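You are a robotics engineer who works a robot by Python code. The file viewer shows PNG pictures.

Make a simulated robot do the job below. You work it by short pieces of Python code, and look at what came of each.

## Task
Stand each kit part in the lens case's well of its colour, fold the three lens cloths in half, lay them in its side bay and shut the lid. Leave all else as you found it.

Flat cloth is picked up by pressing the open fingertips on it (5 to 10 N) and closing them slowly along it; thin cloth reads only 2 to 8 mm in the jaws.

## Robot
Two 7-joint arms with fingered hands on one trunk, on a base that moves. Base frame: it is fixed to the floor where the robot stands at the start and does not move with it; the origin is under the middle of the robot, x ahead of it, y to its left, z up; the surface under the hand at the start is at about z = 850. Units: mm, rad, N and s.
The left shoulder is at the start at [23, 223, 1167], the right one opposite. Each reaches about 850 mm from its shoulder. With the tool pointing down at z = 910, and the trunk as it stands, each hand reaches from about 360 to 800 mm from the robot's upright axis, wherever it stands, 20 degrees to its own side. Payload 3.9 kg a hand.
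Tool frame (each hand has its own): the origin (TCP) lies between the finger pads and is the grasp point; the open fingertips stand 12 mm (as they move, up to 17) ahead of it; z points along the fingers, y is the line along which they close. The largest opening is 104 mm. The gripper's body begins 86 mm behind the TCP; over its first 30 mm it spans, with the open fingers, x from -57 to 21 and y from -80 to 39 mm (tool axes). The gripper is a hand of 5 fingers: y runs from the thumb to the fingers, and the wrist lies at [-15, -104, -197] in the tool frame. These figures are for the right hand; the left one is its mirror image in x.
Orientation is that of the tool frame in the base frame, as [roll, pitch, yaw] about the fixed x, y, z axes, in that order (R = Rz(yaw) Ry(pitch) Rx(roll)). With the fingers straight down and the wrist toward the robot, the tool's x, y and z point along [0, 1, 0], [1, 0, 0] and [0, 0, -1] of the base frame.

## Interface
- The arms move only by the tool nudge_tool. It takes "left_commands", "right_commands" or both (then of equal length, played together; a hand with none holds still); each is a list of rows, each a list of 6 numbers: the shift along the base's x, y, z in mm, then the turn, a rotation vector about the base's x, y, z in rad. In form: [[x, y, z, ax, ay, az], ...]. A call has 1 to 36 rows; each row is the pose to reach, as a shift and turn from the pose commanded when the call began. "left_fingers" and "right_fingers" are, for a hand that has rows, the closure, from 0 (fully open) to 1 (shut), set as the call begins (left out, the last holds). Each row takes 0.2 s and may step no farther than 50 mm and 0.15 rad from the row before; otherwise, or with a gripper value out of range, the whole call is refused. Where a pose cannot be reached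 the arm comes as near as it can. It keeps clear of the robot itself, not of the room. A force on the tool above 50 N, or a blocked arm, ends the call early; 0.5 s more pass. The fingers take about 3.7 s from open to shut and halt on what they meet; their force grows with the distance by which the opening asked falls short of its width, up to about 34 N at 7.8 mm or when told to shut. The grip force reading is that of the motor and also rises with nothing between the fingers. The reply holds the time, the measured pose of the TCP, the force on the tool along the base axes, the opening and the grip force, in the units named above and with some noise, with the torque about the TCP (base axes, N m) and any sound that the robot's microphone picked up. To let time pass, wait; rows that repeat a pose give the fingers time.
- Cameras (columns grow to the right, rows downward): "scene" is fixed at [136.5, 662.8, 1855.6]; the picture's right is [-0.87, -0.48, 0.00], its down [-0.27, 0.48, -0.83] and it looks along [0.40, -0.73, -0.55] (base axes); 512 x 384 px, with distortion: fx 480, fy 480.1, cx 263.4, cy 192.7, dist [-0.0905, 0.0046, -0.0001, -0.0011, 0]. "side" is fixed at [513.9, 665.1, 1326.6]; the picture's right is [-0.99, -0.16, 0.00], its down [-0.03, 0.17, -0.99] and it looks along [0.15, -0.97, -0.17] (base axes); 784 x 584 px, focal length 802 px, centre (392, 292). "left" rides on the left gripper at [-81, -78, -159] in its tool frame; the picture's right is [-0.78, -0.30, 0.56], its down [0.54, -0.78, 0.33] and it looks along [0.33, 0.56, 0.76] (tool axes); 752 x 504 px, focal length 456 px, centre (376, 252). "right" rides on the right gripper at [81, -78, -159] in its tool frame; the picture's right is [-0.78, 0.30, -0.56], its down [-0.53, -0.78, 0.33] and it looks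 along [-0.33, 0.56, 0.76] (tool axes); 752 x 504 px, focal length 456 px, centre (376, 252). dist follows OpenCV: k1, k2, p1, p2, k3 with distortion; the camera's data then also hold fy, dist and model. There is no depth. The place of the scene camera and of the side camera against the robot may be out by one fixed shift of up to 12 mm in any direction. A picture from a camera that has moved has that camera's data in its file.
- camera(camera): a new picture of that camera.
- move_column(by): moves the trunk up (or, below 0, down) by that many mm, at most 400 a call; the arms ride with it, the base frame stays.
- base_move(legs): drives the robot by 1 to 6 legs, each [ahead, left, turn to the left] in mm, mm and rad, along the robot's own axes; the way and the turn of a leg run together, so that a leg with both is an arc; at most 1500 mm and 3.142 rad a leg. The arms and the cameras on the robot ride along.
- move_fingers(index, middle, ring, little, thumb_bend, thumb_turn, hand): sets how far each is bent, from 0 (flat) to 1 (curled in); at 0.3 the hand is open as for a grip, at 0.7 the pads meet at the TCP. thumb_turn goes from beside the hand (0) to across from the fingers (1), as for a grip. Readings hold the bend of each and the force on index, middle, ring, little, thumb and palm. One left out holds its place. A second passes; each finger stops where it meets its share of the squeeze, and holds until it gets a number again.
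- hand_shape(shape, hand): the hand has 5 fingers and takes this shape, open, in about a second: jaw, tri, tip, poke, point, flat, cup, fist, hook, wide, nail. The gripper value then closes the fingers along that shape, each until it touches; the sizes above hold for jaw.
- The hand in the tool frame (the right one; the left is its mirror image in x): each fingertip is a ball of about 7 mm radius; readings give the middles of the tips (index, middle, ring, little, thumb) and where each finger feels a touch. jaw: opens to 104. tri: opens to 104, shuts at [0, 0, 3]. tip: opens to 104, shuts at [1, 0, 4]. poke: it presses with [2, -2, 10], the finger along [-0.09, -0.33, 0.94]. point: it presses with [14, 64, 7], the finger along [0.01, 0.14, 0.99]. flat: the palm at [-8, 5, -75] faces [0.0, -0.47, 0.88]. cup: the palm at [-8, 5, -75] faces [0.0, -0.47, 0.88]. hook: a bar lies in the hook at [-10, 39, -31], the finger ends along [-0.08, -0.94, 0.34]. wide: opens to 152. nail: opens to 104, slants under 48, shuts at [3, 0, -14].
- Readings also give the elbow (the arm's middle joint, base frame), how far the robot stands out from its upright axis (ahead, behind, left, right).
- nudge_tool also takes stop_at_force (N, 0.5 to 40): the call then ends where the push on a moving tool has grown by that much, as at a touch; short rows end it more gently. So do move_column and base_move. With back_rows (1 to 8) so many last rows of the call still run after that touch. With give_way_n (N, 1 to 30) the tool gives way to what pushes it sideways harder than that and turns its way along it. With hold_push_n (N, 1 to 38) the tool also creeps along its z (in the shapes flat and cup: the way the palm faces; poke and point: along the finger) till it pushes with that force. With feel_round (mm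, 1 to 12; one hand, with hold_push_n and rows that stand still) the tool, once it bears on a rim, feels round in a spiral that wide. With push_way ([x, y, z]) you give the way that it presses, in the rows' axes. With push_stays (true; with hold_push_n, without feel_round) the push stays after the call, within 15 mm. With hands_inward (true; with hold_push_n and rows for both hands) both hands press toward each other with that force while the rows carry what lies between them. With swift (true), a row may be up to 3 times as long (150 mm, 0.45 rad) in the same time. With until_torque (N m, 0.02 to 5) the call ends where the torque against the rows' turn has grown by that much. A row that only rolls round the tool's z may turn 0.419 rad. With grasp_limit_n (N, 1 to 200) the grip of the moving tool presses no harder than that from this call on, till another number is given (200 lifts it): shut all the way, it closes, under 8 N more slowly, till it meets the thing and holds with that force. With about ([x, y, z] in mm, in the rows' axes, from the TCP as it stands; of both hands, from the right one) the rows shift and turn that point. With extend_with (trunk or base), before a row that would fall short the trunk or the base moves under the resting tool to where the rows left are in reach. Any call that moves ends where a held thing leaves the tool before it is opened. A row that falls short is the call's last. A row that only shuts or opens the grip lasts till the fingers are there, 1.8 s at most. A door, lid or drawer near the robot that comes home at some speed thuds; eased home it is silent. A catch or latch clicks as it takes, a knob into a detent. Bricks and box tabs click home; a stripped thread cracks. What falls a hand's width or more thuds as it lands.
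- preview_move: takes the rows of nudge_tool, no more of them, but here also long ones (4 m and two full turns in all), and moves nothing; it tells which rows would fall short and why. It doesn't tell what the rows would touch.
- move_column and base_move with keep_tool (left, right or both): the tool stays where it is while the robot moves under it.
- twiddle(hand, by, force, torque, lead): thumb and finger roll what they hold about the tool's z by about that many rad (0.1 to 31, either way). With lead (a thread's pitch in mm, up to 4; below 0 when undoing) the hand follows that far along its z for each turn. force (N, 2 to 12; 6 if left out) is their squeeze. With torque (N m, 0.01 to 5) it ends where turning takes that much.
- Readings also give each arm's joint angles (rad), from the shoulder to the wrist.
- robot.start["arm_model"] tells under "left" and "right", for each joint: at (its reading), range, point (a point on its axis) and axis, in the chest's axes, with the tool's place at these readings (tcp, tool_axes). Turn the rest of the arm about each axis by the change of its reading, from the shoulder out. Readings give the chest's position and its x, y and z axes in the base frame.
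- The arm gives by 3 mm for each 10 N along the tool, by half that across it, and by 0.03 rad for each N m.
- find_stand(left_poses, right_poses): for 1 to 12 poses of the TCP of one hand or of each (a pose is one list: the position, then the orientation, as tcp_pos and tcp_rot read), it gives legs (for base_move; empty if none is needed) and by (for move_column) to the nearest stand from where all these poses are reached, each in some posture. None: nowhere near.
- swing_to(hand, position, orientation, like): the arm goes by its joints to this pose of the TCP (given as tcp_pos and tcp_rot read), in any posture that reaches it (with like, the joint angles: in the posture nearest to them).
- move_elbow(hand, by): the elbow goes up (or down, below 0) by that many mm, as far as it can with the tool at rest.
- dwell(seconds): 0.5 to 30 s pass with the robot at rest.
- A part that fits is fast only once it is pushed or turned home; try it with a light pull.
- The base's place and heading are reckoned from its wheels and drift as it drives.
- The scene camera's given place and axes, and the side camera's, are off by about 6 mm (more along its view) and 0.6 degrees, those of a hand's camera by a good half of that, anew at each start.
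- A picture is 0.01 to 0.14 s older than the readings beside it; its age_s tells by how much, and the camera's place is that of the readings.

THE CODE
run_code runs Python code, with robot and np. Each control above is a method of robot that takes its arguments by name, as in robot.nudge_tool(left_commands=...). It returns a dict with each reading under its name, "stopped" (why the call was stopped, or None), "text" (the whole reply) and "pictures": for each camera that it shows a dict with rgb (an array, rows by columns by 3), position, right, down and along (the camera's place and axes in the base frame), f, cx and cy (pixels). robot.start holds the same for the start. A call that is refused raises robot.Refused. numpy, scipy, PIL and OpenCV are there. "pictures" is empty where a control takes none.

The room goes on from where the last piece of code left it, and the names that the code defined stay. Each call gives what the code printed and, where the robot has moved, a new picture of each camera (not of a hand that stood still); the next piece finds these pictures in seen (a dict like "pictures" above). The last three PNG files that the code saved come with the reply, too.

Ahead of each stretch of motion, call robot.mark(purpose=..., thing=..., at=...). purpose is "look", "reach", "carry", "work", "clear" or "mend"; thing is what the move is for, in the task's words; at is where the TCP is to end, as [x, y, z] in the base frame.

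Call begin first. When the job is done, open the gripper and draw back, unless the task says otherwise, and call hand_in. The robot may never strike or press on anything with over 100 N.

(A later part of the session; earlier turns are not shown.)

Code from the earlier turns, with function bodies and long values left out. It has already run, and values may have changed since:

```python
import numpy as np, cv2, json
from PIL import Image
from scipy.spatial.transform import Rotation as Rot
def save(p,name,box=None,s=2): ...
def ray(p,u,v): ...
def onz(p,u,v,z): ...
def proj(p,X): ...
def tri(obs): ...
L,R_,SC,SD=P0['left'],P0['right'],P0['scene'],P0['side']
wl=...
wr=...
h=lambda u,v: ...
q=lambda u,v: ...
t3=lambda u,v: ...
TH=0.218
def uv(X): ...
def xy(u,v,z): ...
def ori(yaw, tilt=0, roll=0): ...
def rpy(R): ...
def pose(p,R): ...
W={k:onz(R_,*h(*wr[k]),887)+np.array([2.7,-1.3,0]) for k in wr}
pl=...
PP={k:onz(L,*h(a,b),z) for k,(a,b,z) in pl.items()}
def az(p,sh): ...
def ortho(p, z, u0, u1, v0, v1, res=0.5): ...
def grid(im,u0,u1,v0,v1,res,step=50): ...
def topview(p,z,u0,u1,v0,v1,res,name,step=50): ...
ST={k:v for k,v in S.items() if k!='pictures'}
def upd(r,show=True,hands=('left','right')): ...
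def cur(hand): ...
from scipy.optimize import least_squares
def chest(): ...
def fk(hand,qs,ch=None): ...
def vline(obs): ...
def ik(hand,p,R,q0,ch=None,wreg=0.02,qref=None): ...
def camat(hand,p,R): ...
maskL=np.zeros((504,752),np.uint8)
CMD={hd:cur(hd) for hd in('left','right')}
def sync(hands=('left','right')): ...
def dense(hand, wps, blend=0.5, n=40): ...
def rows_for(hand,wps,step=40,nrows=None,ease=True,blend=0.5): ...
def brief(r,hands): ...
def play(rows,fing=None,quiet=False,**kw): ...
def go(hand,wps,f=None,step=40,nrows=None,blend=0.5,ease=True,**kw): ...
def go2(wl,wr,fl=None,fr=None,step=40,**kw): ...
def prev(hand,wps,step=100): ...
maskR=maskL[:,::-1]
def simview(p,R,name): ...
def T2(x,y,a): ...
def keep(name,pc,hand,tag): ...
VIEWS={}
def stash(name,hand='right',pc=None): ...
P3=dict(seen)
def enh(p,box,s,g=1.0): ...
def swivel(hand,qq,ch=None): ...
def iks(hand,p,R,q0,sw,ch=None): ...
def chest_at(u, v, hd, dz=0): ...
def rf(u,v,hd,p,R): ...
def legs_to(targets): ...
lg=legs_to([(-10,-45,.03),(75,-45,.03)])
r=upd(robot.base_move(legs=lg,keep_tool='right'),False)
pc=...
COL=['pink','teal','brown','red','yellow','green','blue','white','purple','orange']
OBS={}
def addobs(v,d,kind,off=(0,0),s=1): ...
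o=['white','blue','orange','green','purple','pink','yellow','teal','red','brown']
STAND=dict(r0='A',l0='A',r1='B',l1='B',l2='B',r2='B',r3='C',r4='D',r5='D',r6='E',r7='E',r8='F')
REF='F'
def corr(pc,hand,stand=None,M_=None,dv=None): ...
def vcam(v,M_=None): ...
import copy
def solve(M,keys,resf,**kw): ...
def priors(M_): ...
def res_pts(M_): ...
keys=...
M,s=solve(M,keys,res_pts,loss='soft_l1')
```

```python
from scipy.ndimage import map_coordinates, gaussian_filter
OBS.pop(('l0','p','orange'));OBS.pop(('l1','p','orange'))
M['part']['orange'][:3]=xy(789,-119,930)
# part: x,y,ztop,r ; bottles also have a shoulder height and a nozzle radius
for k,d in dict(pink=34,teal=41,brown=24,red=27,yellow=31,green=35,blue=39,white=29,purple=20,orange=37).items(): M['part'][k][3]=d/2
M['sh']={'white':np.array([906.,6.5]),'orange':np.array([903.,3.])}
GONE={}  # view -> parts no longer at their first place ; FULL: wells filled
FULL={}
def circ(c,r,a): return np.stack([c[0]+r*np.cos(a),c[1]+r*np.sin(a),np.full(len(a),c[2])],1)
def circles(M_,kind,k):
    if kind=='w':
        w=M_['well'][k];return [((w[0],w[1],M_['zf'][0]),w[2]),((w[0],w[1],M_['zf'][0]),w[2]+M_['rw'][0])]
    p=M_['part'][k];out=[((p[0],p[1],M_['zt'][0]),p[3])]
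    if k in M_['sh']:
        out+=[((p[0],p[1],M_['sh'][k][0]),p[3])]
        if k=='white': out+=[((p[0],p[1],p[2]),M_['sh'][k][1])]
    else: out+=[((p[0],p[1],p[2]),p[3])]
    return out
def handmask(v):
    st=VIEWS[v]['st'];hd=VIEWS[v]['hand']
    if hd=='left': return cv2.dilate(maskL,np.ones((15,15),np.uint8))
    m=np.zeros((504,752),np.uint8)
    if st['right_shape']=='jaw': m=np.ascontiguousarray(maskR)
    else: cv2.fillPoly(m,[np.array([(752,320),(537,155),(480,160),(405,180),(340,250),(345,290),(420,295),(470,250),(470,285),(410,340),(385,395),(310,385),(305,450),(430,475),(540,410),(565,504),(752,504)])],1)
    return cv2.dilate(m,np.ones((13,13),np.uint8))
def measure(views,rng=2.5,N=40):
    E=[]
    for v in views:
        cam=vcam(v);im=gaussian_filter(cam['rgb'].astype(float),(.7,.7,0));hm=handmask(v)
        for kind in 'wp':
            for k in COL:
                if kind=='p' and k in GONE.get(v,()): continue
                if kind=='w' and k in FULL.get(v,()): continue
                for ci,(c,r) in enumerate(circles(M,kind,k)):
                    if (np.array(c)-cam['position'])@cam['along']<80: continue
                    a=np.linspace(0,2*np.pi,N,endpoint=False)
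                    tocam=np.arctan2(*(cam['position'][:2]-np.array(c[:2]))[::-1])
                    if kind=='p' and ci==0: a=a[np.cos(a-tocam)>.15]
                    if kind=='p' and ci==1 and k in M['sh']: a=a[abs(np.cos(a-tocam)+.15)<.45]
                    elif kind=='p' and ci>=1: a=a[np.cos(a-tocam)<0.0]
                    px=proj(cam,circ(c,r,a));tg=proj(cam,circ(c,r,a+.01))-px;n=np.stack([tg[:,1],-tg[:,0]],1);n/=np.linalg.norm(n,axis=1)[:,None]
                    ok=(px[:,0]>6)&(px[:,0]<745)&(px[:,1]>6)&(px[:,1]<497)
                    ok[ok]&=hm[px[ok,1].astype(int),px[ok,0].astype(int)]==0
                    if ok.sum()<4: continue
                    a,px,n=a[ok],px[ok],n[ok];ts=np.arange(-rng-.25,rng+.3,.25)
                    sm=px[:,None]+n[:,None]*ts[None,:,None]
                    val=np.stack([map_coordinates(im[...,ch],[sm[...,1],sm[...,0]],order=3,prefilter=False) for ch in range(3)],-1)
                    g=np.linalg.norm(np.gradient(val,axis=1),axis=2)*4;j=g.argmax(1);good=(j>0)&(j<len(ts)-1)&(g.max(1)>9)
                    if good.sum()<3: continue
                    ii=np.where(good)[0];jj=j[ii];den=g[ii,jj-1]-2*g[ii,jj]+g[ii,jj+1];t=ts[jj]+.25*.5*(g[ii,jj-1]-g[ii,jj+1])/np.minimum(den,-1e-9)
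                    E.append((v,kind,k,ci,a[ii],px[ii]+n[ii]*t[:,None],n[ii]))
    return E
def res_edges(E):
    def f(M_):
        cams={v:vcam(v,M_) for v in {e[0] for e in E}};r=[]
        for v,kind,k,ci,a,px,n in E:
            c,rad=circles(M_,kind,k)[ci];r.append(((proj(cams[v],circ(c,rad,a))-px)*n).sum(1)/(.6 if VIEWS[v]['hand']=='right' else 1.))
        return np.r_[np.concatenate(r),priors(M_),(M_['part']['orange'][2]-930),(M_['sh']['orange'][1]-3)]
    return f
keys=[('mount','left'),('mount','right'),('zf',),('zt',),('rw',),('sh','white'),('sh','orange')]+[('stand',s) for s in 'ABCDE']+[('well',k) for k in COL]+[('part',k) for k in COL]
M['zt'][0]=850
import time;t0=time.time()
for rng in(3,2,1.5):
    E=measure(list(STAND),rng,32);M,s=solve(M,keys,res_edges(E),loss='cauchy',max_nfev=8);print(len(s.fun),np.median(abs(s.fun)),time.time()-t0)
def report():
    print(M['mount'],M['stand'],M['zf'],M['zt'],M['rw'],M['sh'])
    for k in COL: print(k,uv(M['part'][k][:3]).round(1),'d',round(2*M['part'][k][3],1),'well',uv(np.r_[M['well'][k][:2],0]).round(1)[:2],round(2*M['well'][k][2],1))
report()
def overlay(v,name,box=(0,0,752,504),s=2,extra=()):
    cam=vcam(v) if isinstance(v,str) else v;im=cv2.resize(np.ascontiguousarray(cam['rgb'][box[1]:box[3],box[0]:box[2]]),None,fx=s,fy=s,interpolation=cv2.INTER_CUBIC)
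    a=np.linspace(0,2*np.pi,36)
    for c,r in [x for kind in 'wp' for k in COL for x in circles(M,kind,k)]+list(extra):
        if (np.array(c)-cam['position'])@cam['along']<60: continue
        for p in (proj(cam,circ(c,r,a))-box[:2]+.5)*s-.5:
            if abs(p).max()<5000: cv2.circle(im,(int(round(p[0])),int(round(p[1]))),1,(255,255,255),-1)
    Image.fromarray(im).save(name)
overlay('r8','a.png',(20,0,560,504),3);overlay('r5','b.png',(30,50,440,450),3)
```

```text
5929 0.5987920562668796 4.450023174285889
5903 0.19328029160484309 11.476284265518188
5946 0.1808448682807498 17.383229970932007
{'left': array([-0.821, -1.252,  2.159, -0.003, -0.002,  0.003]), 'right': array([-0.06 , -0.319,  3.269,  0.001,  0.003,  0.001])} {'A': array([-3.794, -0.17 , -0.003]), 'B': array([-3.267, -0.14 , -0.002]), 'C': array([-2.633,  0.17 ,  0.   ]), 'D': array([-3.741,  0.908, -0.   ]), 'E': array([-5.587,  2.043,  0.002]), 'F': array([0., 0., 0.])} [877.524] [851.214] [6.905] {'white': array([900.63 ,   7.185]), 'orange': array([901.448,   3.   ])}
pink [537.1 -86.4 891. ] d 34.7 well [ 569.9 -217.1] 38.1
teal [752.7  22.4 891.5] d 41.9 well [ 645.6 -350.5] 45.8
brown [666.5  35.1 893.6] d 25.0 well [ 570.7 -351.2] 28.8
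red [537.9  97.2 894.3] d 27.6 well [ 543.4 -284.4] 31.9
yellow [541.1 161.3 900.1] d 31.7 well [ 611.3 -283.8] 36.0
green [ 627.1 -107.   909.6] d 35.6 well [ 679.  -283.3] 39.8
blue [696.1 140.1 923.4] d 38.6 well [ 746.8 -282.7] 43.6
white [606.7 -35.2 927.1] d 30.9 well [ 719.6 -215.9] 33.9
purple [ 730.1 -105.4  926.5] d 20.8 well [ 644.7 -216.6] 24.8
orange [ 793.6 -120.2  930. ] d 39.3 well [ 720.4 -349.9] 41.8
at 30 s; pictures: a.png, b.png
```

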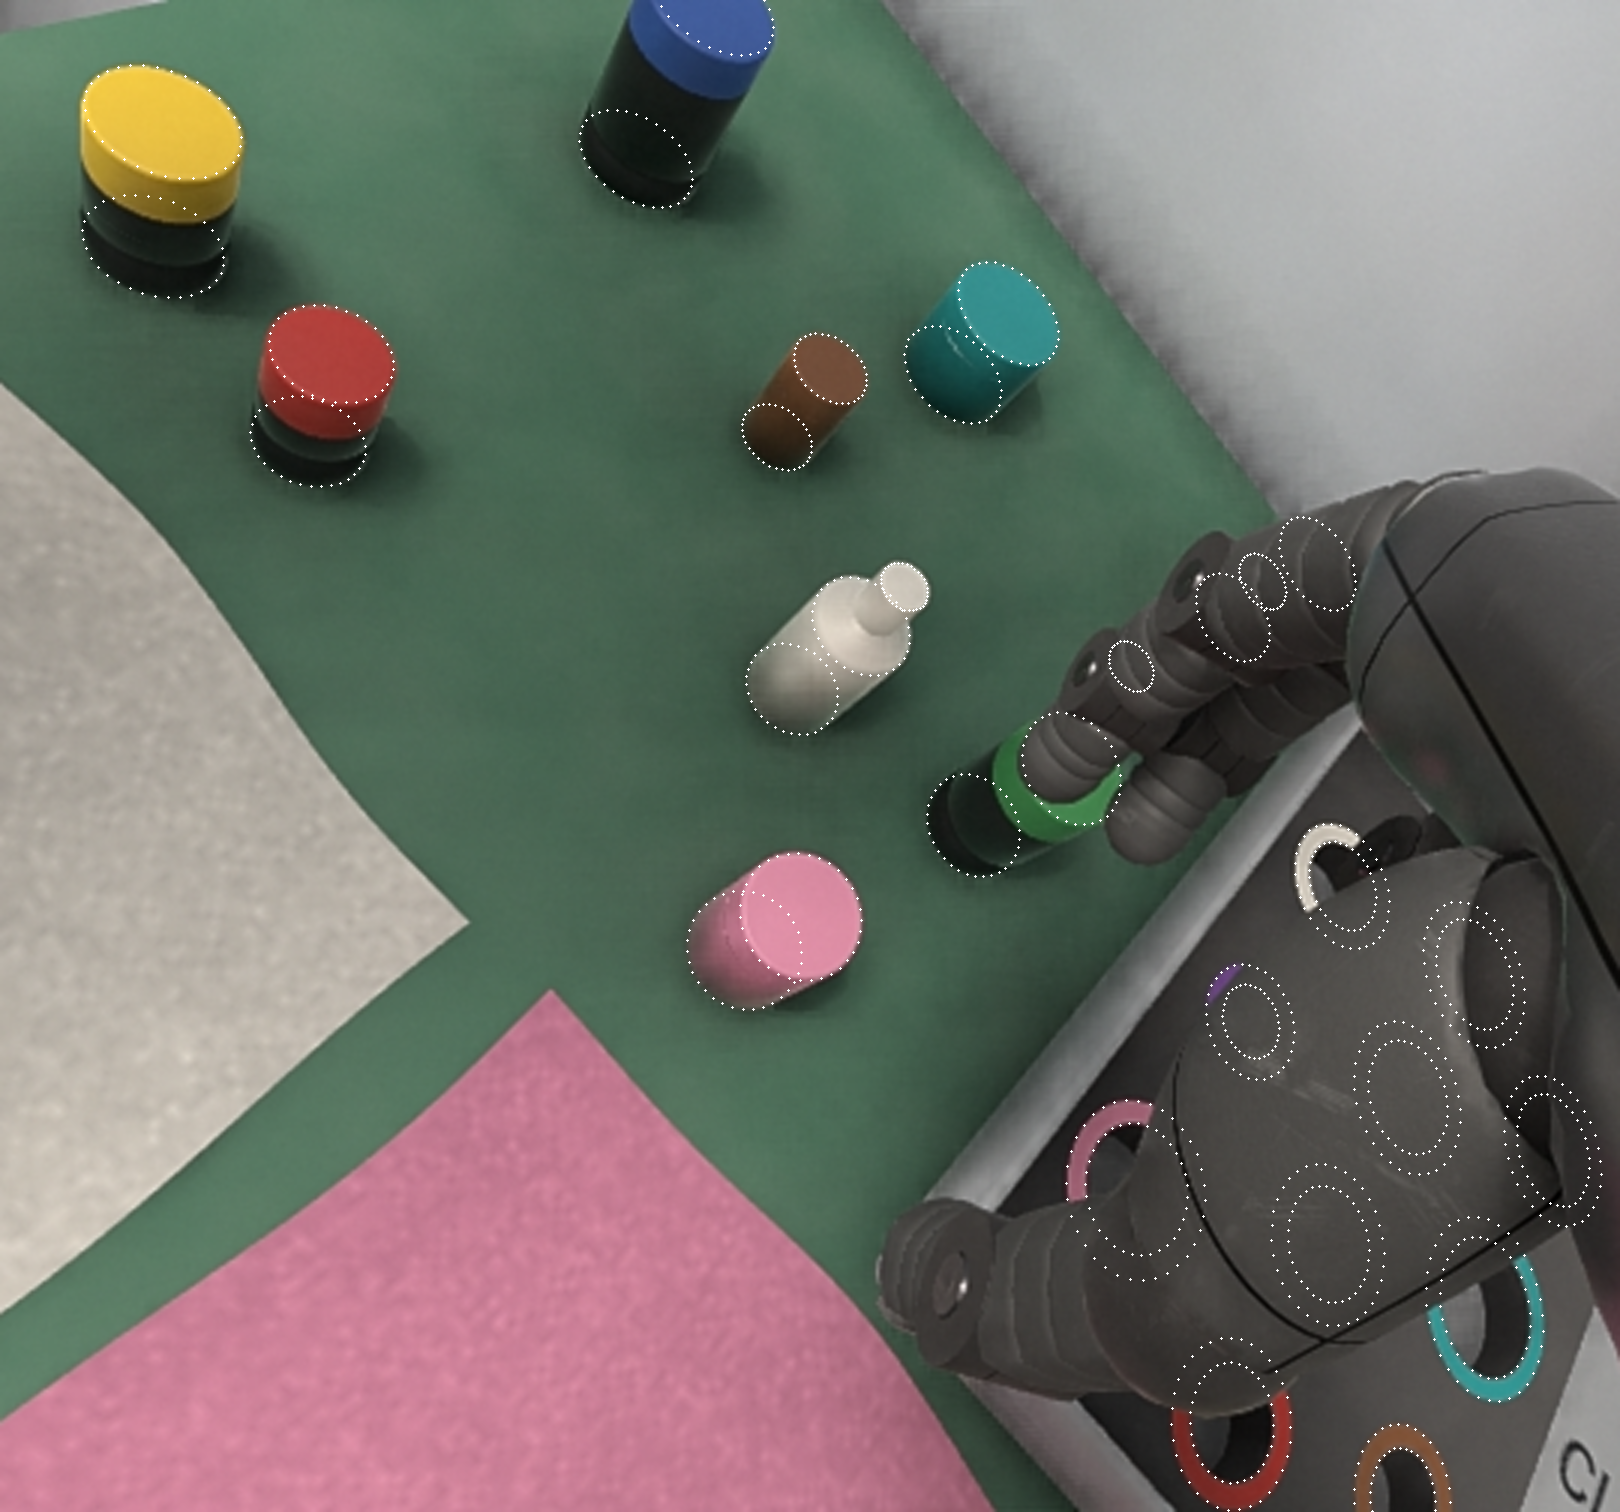

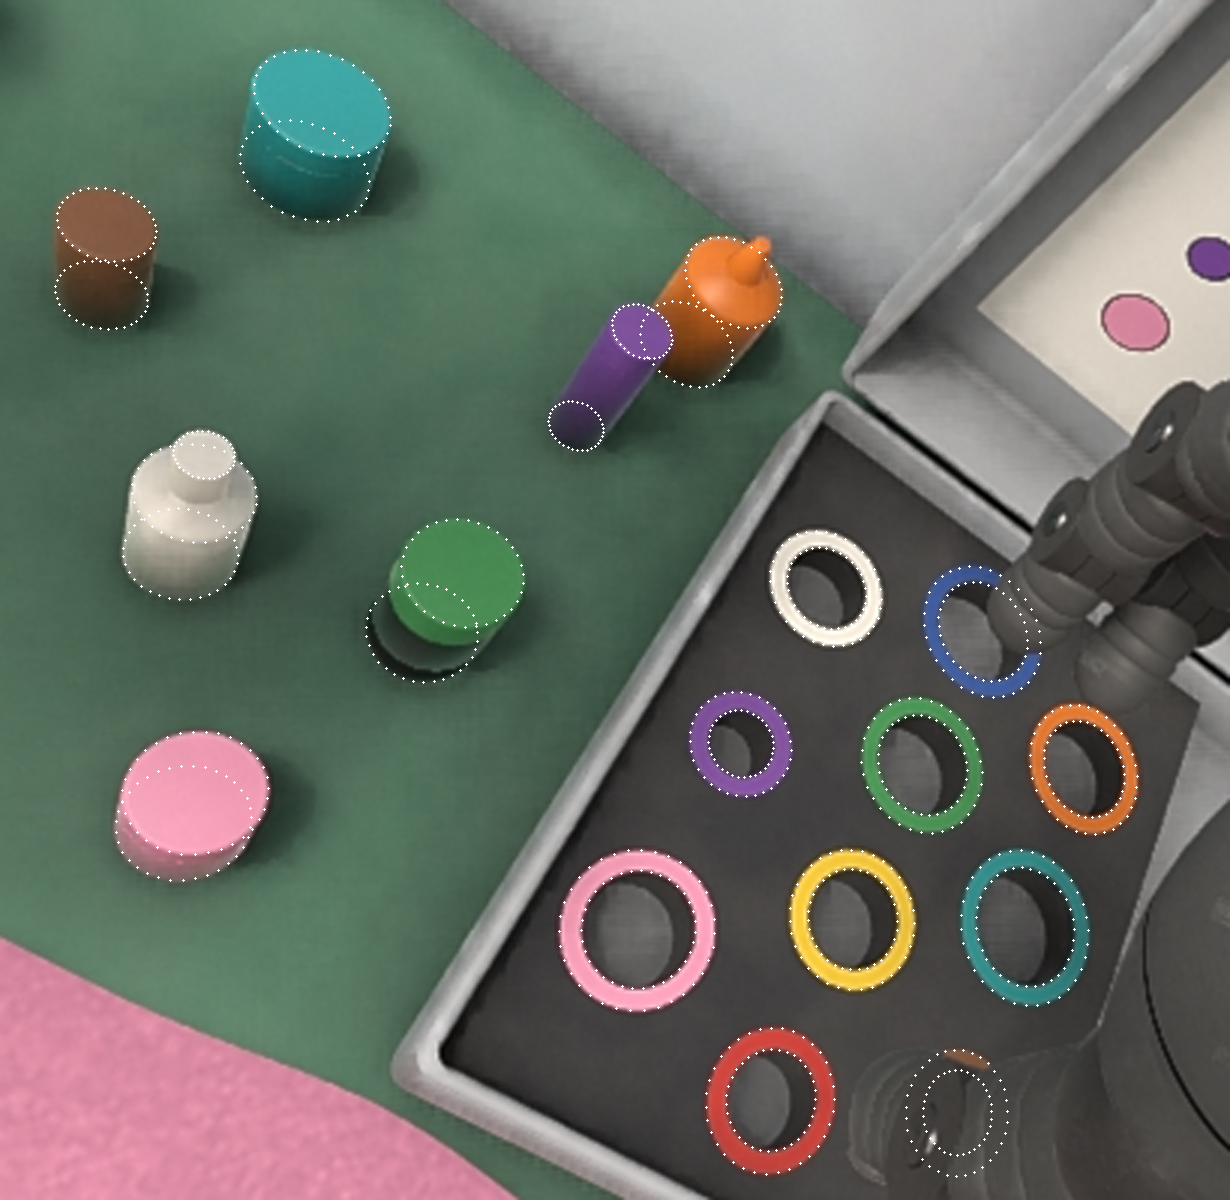

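```python
M['part']['blue'][2]=920;M['part']['blue'][3]=19.8;M['part']['orange'][3]=18.9
c0,c5,cl0,c4=vcam('r0'),vcam('r5'),vcam('l0'),vcam('r4')
f5=lambda a,b:(30+(a+.5)/4-.5,50+(b+.5)/4-.5)
def T(obs): X,e=tri(obs);return uv(X).round(1),e
print('rim near-left',T([(c0,*h(30,260)),(c5,*f5(565,1420)),(cl0,*h(1480,678))]))
print('rim far-left',T([(c5,*f5(1108,525)),(cl0,*h(1058,345)),(c4,220,34)]))
print('rim near-right',T([(c0,*h(747,545)),(vcam('r3'),405,339),(vcam('r2'),393,318)]))
for n,a in dict(near_right=(747,545),far_right=(788,220)).items(): print(n,[uv(onz(c0,*h(*a),z)).round(1) for z in(895,900)])
print('foam far right',uv(onz(c0,*h(578,122),877.5)),'foam near right',uv(onz(c0,*h(497,441),877.5)))
print('handle feet',T([(c5,612,97),(SC,*q(341,222))]),T([(c5,677,167),(SC,*q(403,148))]))
# hand outline from the side picture taken at r5
import os
print([ (k,v['st']['clock']) for k,v in VIEWS.items()])
save(P3['side'],'a.png',(520,140,640,290),8)
```

```text
rim near-left (array([ 502.2, -177.7,  898.1]), [1.1, 1.0, 1.1])
rim far-left (array([ 787.3, -176.3,  888.2]), [1.7, 1.1, 0.6])
rim near-right (array([ 508.9, -572.1,  892.8]), [2.0, 2.4, 1.2])
near_right [array([ 505.7, -569.4,  895. ]), array([ 502.9, -566.4,  900. ])]
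far_right [array([ 790.8, -567.3,  895. ]), array([ 784.9, -564.4,  900. ])]
foam far right [ 784.368 -394.137  877.5  ] foam near right [ 517.771 -402.726  877.5  ]
handle feet (array([ 818.4, -312.1, 1190. ]), [0.8, 0.8]) (array([ 817.7, -406.7, 1192.2]), [0.5, 0.5])
[('r0', 0.0), ('l0', 0.0), ('r1', 3.0), ('l1', 3.0), ('l2', 6.9), ('r2', 8.7), ('r3', 11.9), ('r4', 15.6), ('r5', 18.0), ('r6', 20.8), ('r7', 24.4), ('r8', 30.0)]
at 30 s; pictures: a.png
```

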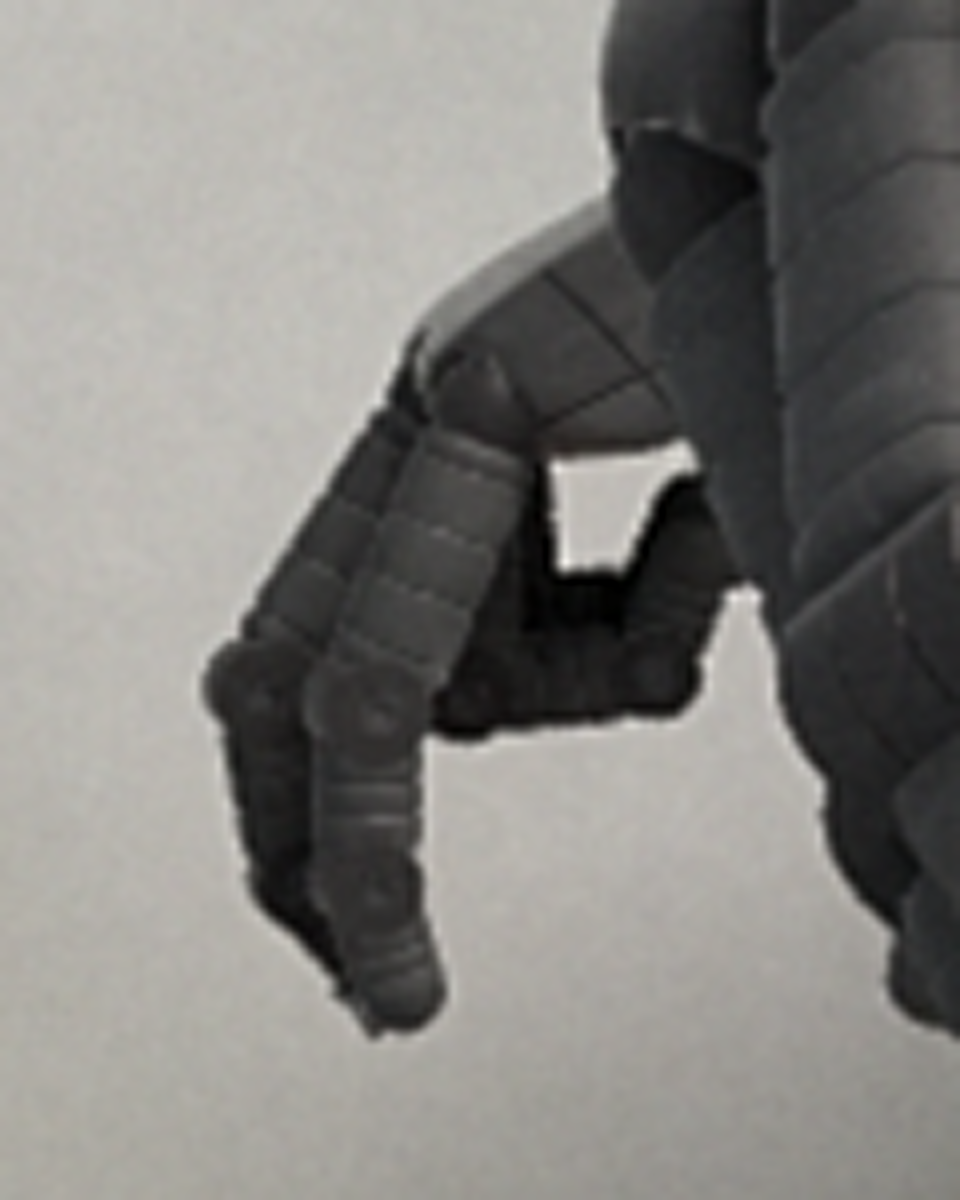

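```python
ZT=851.2;ZW=855.5
def hand_spheres(g):
    y=g/2+7;k=(y-39)
    def seg(a,b,r,n=4): return [np.r_[np.array(a)+(np.array(b)-np.array(a))*t,r] for t in np.linspace(0,1,n)]
    s=seg((9.2,y,3.2),(10,y+4,-10),7.5,3)+seg((10,y+4,-10),(11,43+.55*k,-37),8.5)+seg((11,43+.55*k,-37),(12,27,-80),9.5)
    s+=seg((-9.3,y,4.6),(-9,y+11,-13),7.5,3)+seg((-9,y+11,-13),(-9,55+.55*k,-39),8.5)+seg((-9,55+.55*k,-39),(-9,30,-84),9.5)
    s+=seg((0,-y,2.7),(0,-y-5,-18),8.5,3)+seg((0,-y-5,-18),(0,-45+-.4*k,-55),10)+seg((0,-45-.4*k,-55),(0,-40,-100),16)
    s+=seg((-27,22,-38),(-26,-4,-40),8.5)+seg((-42,14,-46),(-39,-6,-47),8.5)+seg((-27,22,-38),(-28,25,-80),9.5)+seg((-42,14,-46),(-46,15,-80),9)
    return np.array(s)
HT={k:M['part'][k][2]-ZT for k in COL}
def cyls(k,c,zb):
    r=M['part'][k][3]
    if k in M['sh']: return [(c[0],c[1],r,zb+M['sh'][k][0]-ZT+3),(c[0],c[1],7.5,zb+HT[k])]
    return [(c[0],c[1],r,zb+HT[k])]
def obstacles(done,skip=None):
    return [(k,)+cy for k in COL if k!=skip for cy in (cyls(k,M['well'][k],ZW) if k in done else cyls(k,M['part'][k],ZT))]
BOX=[('near',503,507,-569,-175,0,897),('left',503,787,-179,-175,0,897),('far',782,790,-569,-175,0,897),('right',503,787,-569,-565,0,897),
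     ('lidlow',787,845,-569,-175,0,900),('lidleft',788,860,-179,-174,0,1195),('lidright',788,860,-569,-564,0,1195),('lidtop',792,860,-569,-175,1178,1225),('lidback',836,870,-569,-175,0,1195),('wall',862,999,-700,700,0,2000),('rwall',0,999,-700,-598,0,2000)]
def clearance(p,R,g,obs,held=None):
    s=hand_spheres(g);X=p+s[:,:3]@R.T;rad=s[:,3]
    if held is not None:
        r,dz=held;a=np.linspace(0,2*np.pi,12,endpoint=False);X=np.r_[X,circ((p[0],p[1],p[2]-dz),r,a)];rad=np.r_[rad,np.zeros(12)]
    best=(1e9,'')
    for k,x,y,r,zt in obs:
        dr=np.hypot(X[:,0]-x,X[:,1]-y)-r;dz=X[:,2]-zt
        d=(np.hypot(np.maximum(dr,0),np.maximum(dz,0))+np.minimum(np.maximum(dr,dz),0)-rad).min()
        if d<best[0]: best=(d,k)
    Xu=uv(X)
    for k,u0,u1,v0,v1,z0,z1 in BOX:
        e=np.maximum(np.array([u0,v0,z0])-Xu,Xu-np.array([u1,v1,z1]));d=(np.linalg.norm(np.maximum(e,0),axis=1)+np.minimum(e.max(1),0)-rad).min()
        if d<best[0]: best=(d,k)
    return round(float(best[0]),1),best[1]
# height of the TCP above the part's foot
GH=dict(pink=36,teal=36,brown=37,red=38.5,yellow=44,green=50,blue=58,white=42,purple=58,orange=43)
ORDER=['pink','teal','brown','red','yellow','green','white','purple','orange','blue']
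yaws=np.arange(-.6,1.01,.2)
print(yaws)
for i,k in enumerate(ORDER):
    d=2*M['part'][k][3];done=ORDER[:i]
    print(k,'pick ',[clearance(np.r_[M['part'][k][:2],ZT+GH[k]],ori(TH+a),d+16,obstacles(done,k))[0] for a in yaws])
    print(k,'place',[clearance(np.r_[M['well'][k][:2],ZW+GH[k]],ori(TH+a),d+10,obstacles(done,k))[0] for a in yaws])
for k,a in(('blue',.59),('orange',.2),('teal',.41)):
    prev('right',[(np.r_[M['part'][k][:2],990],ori(TH+a)),(np.r_[M['part'][k][:2],ZT+GH[k]],None,1)],60)
```

```text
[-0.6 -0.4 -0.2  0.   0.2  0.4  0.6  0.8  1. ]
pink pick  [27.1, 23.8, 19.0, 17.9, 20.7, 23.8, 18.6, 16.1, 17.5]
pink place [11.8, 17.3, 21.8, 20.0, 13.7, 8.1, 3.4, 0.0, -2.0]
teal pick  [32.5, 27.9, 25.7, 26.4, 29.8, 35.3, 42.3, 50.1, 53.5]
teal place [91.7, 88.7, 84.2, 81.6, 80.9, 82.1, 85.3, 90.2, 92.9]
brown pick  [37.5, 38.3, 41.6, 46.8, 44.2, 38.0, 33.6, 31.4, 31.8]
brown place [18.0, 16.4, 16.6, 13.4, 11.5, 12.0, 14.9, 19.7, 25.9]
red pick  [29.6, 36.2, 42.0, 37.3, 30.6, 23.8, 17.3, 11.6, 7.4]
red place [5.4, 2.8, 1.3, 0.9, 1.3, 2.8, 5.4, 8.8, 13.1]
yellow pick  [88.8, 83.9, 79.1, 77.1, 77.9, 81.7, 87.9, 88.6, 86.1]
yellow place [15.0, 18.6, 17.9, 16.8, 17.7, 20.5, 24.8, 29.8, 28.6]
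green pick  [29.0, 35.7, 40.0, 34.7, 33.0, 35.2, 38.9, 31.5, 24.7]
green place [22.1, 17.3, 14.1, 12.9, 14.0, 17.0, 21.7, 19.0, 17.0]
white pick  [73.8, 71.3, 72.0, 75.7, 81.9, 82.7, 79.8, 79.4, 81.5]
white place [12.9, 17.7, 21.3, 19.0, 14.5, 9.6, 5.5, 2.4, 0.5]
purple pick  [11.6, 12.2, 9.3, 7.6, 9.7, 12.2, 16.4, 19.7, 19.6]
purple place [18.9, 22.3, 26.2, 21.2, 19.1, 16.8, 14.3, 12.6, 11.6]
orange pick  [1.9, -3.4, -3.2, -1.2, 2.7, 7.1, 9.8, 13.9, 9.0]
orange place [20.1, 18.6, 15.5, 14.4, 15.2, 15.8, 17.8, 21.2, 26.1]
blue pick  [116.6, 111.4, 106.6, 103.8, 103.0, 104.4, 107.9, 113.3, 110.1]
blue place [6.0, 5.1, 5.1, 4.7, 3.9, 4.0, 4.9, 6.0, 8.2]
every row is in reach
right fingertips at the last pose, as now bent (base frame): [[669.0, 321.0, 905.0], [682.0, 308.0, 905.0], [663.0, 265.0, 964.0], [670.0, 256.0, 971.0], [623.0, 260.0, 906.0]]
every row is in reach
right fingertips at the last pose, as now bent (base frame): [[832.0, 78.0, 890.0], [839.0, 61.0, 890.0], [805.0, 28.0, 949.0], [808.0, 18.0, 956.0], [766.0, 39.0, 891.0]]
every row is in reach
right fingertips at the last pose, as now bent (base frame): [[756.0, 214.0, 883.0], [766.0, 199.0, 883.0], [739.0, 160.0, 942.0], [745.0, 151.0, 949.0], [700.0, 162.0, 884.0]]
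at 30 s; pictures: scene, side
```

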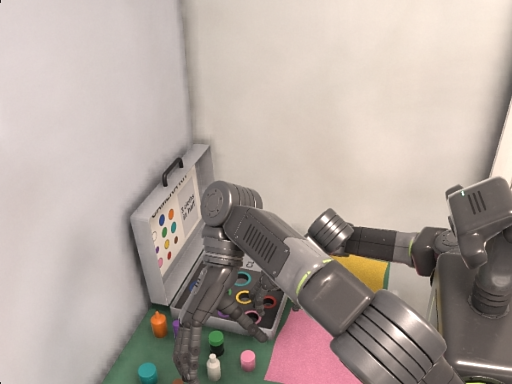

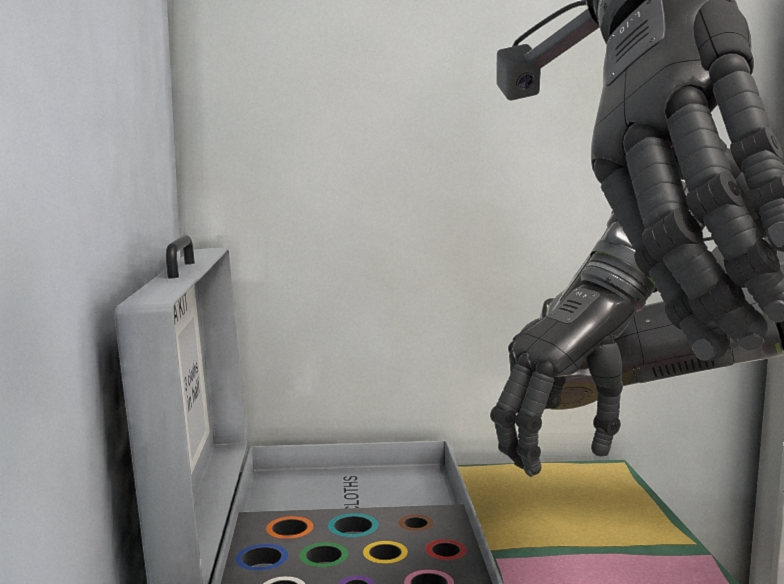

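```python
def rows_soft(hand,wps,vmax=45,v0=20,v1=8,k0=.8,k1=.6,blend=.5):
    D=dense(hand,wps,blend);d=np.diff(D,axis=0)
    s=np.r_[0,np.cumsum(np.maximum(np.linalg.norm(d[:,:3],axis=1),np.linalg.norm(d[:,3:],axis=1)*1.1))];s=s+np.arange(len(s))*1e-9
    sg=np.linspace(0,s[-1],400);v=np.minimum(vmax,np.minimum(v0+k0*sg,v1+k1*(s[-1]-sg)))
    t=np.r_[0,np.cumsum(np.diff(sg)/v[1:])];N=max(1,int(np.ceil(t[-1])))
    ss=np.interp(np.arange(1,N+1)/N*t[-1],t,sg)
    rows=np.stack([np.interp(ss,s,D[:,i]) for i in range(6)],1);rows[:,3:]/=300
    return rows
def check(rows,g,obs,held=None,hand='right'):
    p0,Rc=CMD[hand];rr=np.vstack([np.zeros(6),rows]);out=[]
    for a,b in zip(rr[:-1],rr[1:]):
        for t in(.33,.66,1):
            x=a+(b-a)*t;out.append(clearance(p0+x[:3],Rot.from_rotvec(x[3:]).as_matrix()@Rc,g,obs,held))
    return min(out)
def simelbow(hand,rows):
    qq=np.array(ST[hand+'_joint angles']);p0,Rc=CMD[hand];out=[]
    for row in rows:
        qq,e1,e2=ik(hand,p0+row[:3],Rot.from_rotvec(row[3:]).as_matrix()@Rc,qq);out.append(np.r_[uv(fk(hand,qq)[2][3]),e1])
    return np.array(out).round(0),qq.round(2)
clo=lambda g:float(np.clip(1-g/104.3,0,1))
def grasp_pose(k,yaw):
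    R=ori(TH+yaw);r_=M['part'][k][3]+7;yc=(r_-np.sqrt(r_*r_-86))/2
    return np.r_[M['part'][k][:2],ZT+GH[k]]-R[:,1]*(-yc)*-1*0,R
DONE=[]
k='pink';gp,gR=grasp_pose(k,.3)
rr=rows_soft('right',[(gp+[0,0,90],gR),(gp,gR)]);print(len(rr),check(rr,52,obstacles(DONE,k)),*simelbow('right',rr))
lp,lR=xy(400,370,1010),ori(TH+.1)
rl=rows_for('left',[(xy(430,330,1170),ori(TH+.2)),(lp,lR)],35);print(len(rl),*simelbow('left',rl))
N=max(len(rl),len(rr));pad=lambda a,N:np.vstack([a]+[a[-1:]]*(N-len(a)))
print(robot.preview_move(left_commands=pad(rl,N).tolist(),right_commands=pad(rr,N).tolist())['text'])
```

```text
7 (23.1, 'green') [[ 382. -385. 1055.    0.]
 [ 374. -387. 1040.    0.]
 [ 366. -388. 1025.    0.]
 [ 355. -392. 1008.    0.]
 [ 345. -395.  996.    0.]
 [ 340. -397.  989.    0.]
 [ 336. -398.  986.    0.]] [ 0.92  0.5  -1.01  1.99 -2.6   1.53 -2.27]
13 [[ 244.  274. 1436.    0.]
 [ 226.  307. 1433.    0.]
 [ 208.  340. 1424.    0.]
 [ 189.  373. 1410.    0.]
 [ 169.  405. 1389.    0.]
 [ 150.  437. 1361.    0.]
 [ 130.  467. 1322.    0.]
 [ 110.  492. 1268.    0.]
 [  94.  506. 1214.    0.]
 [  83.  510. 1169.    0.]
 [  71.  508. 1132.    0.]
 [  56.  501. 1097.    0.]
 [  47.  497. 1081.    0.]] [ 2.79  1.88 -2.4   2.31 -1.93  1.46 -2.57]
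every row is in reach
left fingertips at the last pose, as now bent (base frame): [[367.0, 459.0, 1008.0], [363.0, 476.0, 1007.0], [358.0, 492.0, 1011.0], [351.0, 506.0, 1030.0], [254.0, 428.0, 1009.0]]
right fingertips at the last pose, as now bent (base frame): [[572.0, 58.0, 883.0], [580.0, 42.0, 883.0], [550.0, 6.0, 942.0], [554.0, -4.0, 949.0], [510.0, 13.0, 884.0]]
at 30 s; pictures: scene, side
```

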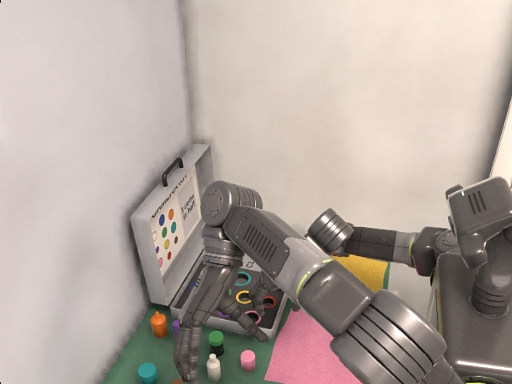

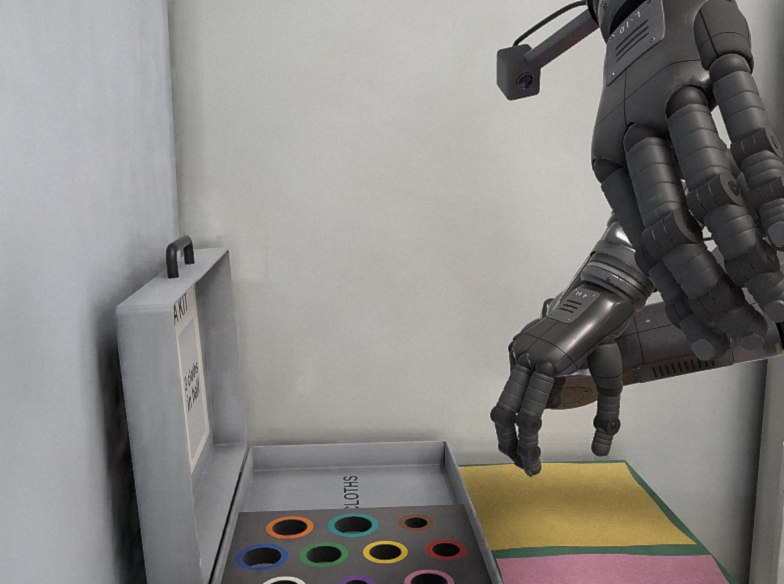

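```python
for tgt,yw in(((500,350,1020),.0),((520,340,1040),-.3),((540,360,1060),-.2),((560,350,1020),0),((500,330,1080),-.5)):
    rl=rows_for('left',[(xy(*tgt),ori(TH+yw))],35);e,qq=simelbow('left',rl);print(tgt,yw,len(rl),e[-1],qq)
```

```text
(500, 350, 1020) 0.0 11 [ 125.  502. 1223.    0.] [ 2.58  1.36 -2.48  2.02 -1.77  1.   -2.49]
(520, 340, 1040) -0.3 13 [ 143.  497. 1232.    0.] [ 2.47  1.31 -2.34  1.87 -1.47  0.94 -2.96]
(540, 360, 1060) -0.2 12 [ 153.  492. 1245.    0.] [ 2.47  1.25 -2.33  1.78 -1.46  0.96 -2.91]
(560, 350, 1020) 0 11 [ 179.  481. 1258.    0.] [ 2.41  1.16 -2.41  1.81 -1.67  0.86 -2.52]
(500, 330, 1080) -0.5 14 [ 161.  499. 1160.   19.] [ 1.43  1.33 -0.98  1.94 -1.57  1.33 -3.  ]
at 30 s; pictures: none, as the robot has not moved
```

```python
rl=rows_for('left',[(xy(560,355,1030),ori(TH))],40);N=len(rl)
rr=rows_soft('right',[(gp+[0,0,90],gR),(gp,gR)],vmax=30,v0=12,v1=6,k1=.45);print(len(rr),N);N=max(N,len(rr))
rl=rows_for('left',[(xy(560,355,1030),ori(TH))],nrows=N)
robot.mark(purpose='reach',thing='pink kit part',at=gp.round().tolist())
r=play({'left':rl,'right':pad(rr,N)},{'right':clo(51)})
print(r['right_fingertips'])
def shot(name):
    stash(name);STAND[name]=REF;GONE[name]=list(DONE)+list(HELD);FULL[name]=list(DONE);return vcam(name)
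HELD=[]
cam=shot('g_pink');overlay('g_pink','a.png',(150,100,600,504),3)
```

```text
9 10
[33.4] left uv[ 559.1  354.1 1031.2] err[-0.7 -1.1  1.2] 0.003 F[-0.2, -0.6, 0.2] gap 103.8 gf 0.1 ff[0.0, 0.0, 0.0, 0.0, 0.1, 0.0] elbow[ 176.  488. 1233.] q[2.248, 1.225, -2.152, 1.803, -1.709, 0.984, -2.56]
[33.4] right uv[537.4 -86.8 887. ] err[ 0.3 -0.3 -0.2] 0.004 F[-0.1, -0.1, 0.1] gap 50.1 gf 0.0 ff[0.0, 0.0, 0.0, 0.0, 0.0, 0.1] elbow[ 350. -414. 1020.] q[1.052, 0.565, -1.178, 1.991, -2.527, 1.456, -2.157]
    left joints allow a turn about the tool's z of: [0.175, -2.967] | right joints allow a turn about the tool's z of: [5.236, -0.698] | stops so far: 4
[[8.4, 31.8, 3.4], [-8.4, 32.6, 3.9], [-25.0, -6.7, -55.5], [-36.4, -8.0, -62.1], [-0.8, -33.3, 3.3]]
at 33 s; pictures: scene, right, left, side, a.png
```

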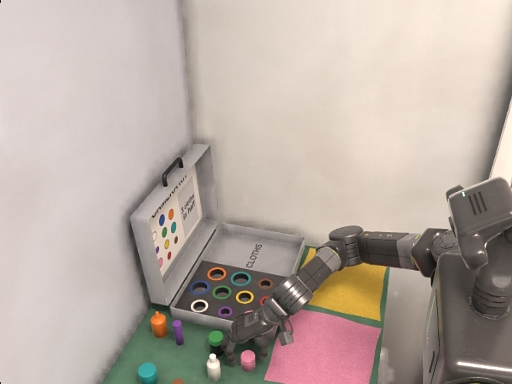

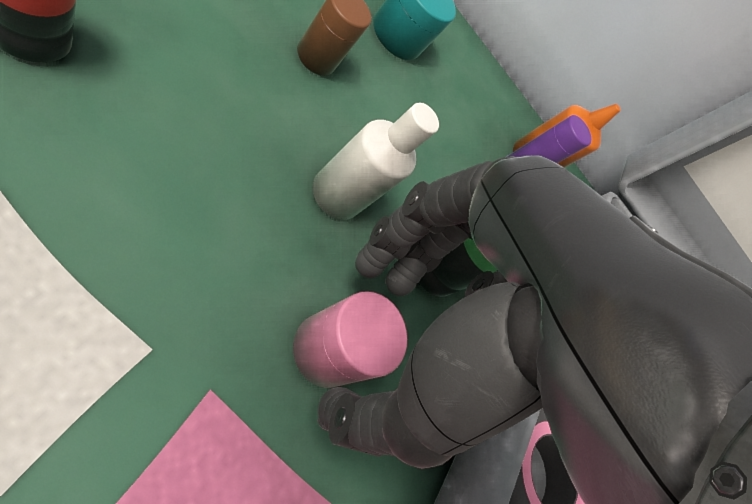

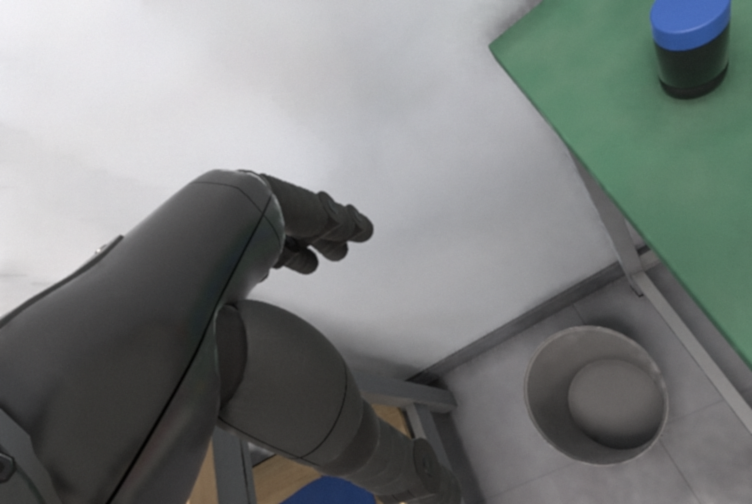

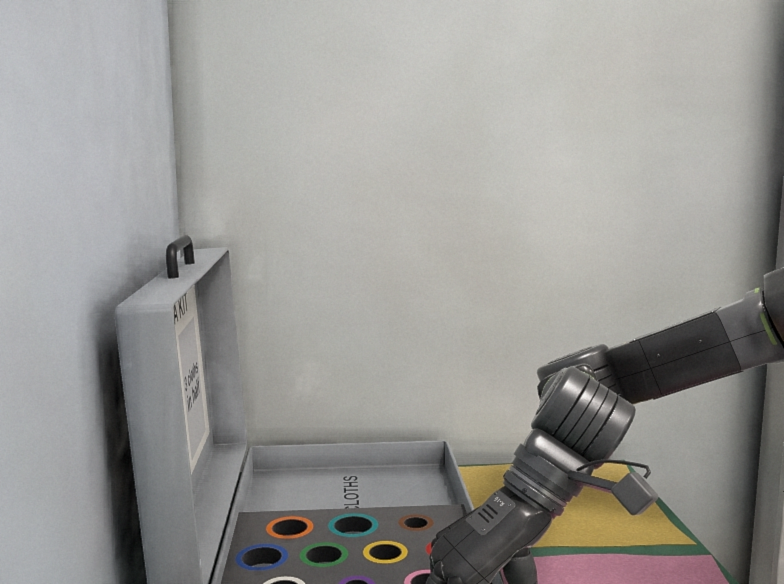

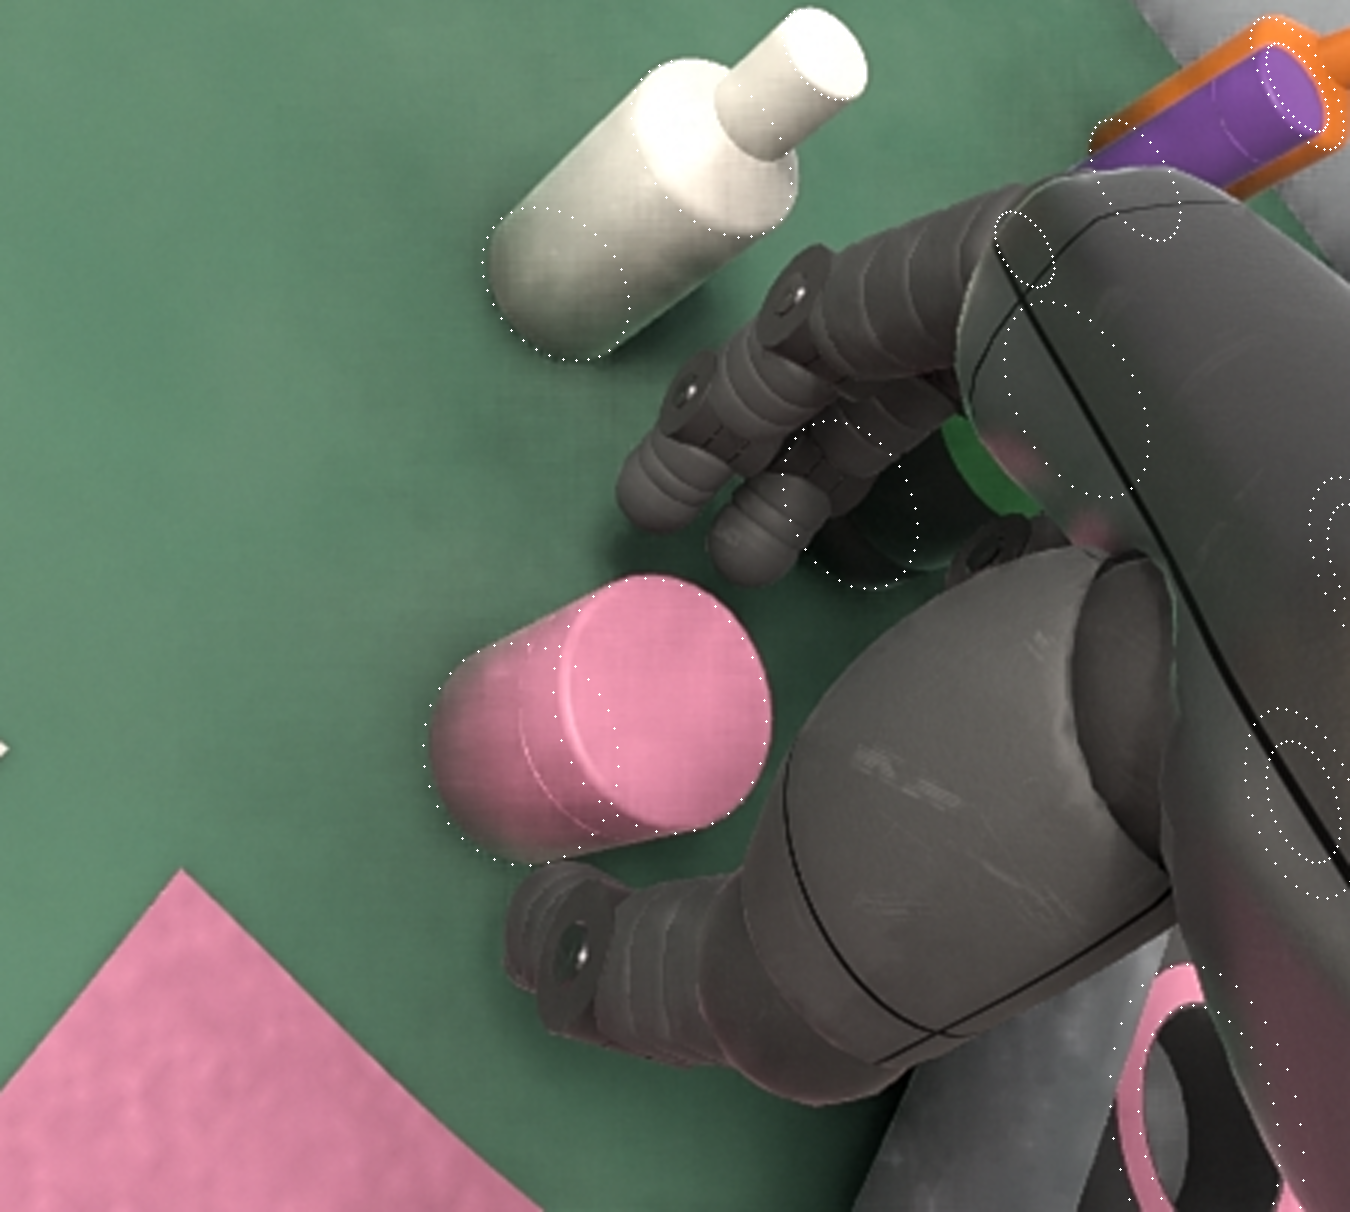

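```python
def close(lim=10,n=1):
    r=play({'right':np.zeros((n,6))},{'right':1.0},grasp_limit_n=lim);print('   tips',r['right_fingertips'][:2],r['right_fingertips'][4]);return r
r=close()
HELD=['pink'];cam=shot('c_pink');overlay('c_pink','a.png',(250,200,480,450),4)
```

```text
[35.1] right uv[537.3 -86.4 887. ] err[ 0.2  0.1 -0.2] 0.004 F[-0.1, -0.1, 0.1] gap 27.6 gf 7.8 ff[4.7, 2.2, 0.1, 0.0, 6.8, 0.0] elbow[ 351. -415. 1020.] q[1.052, 0.565, -1.178, 1.991, -2.527, 1.456, -2.157]
    left_mean force: [-0.12, -0.44, 0.2] | right_mean force: [-0.07, -0.04, 0.29] | right_touch: [[7.3, 13.3, 4.5], [-7.4, 15.0, 3.9], -, -, [-0.1, -18.1, 2.9]] | right joints allow a turn about the tool's z of: [5.236, -0.698] | stops so far: 4
   tips [[8.8, 19.3, 4.0], [-9.1, 20.0, 4.4]] [0.0, -23.8, 3.5]
at 35 s; pictures: scene, right, side, a.png
```

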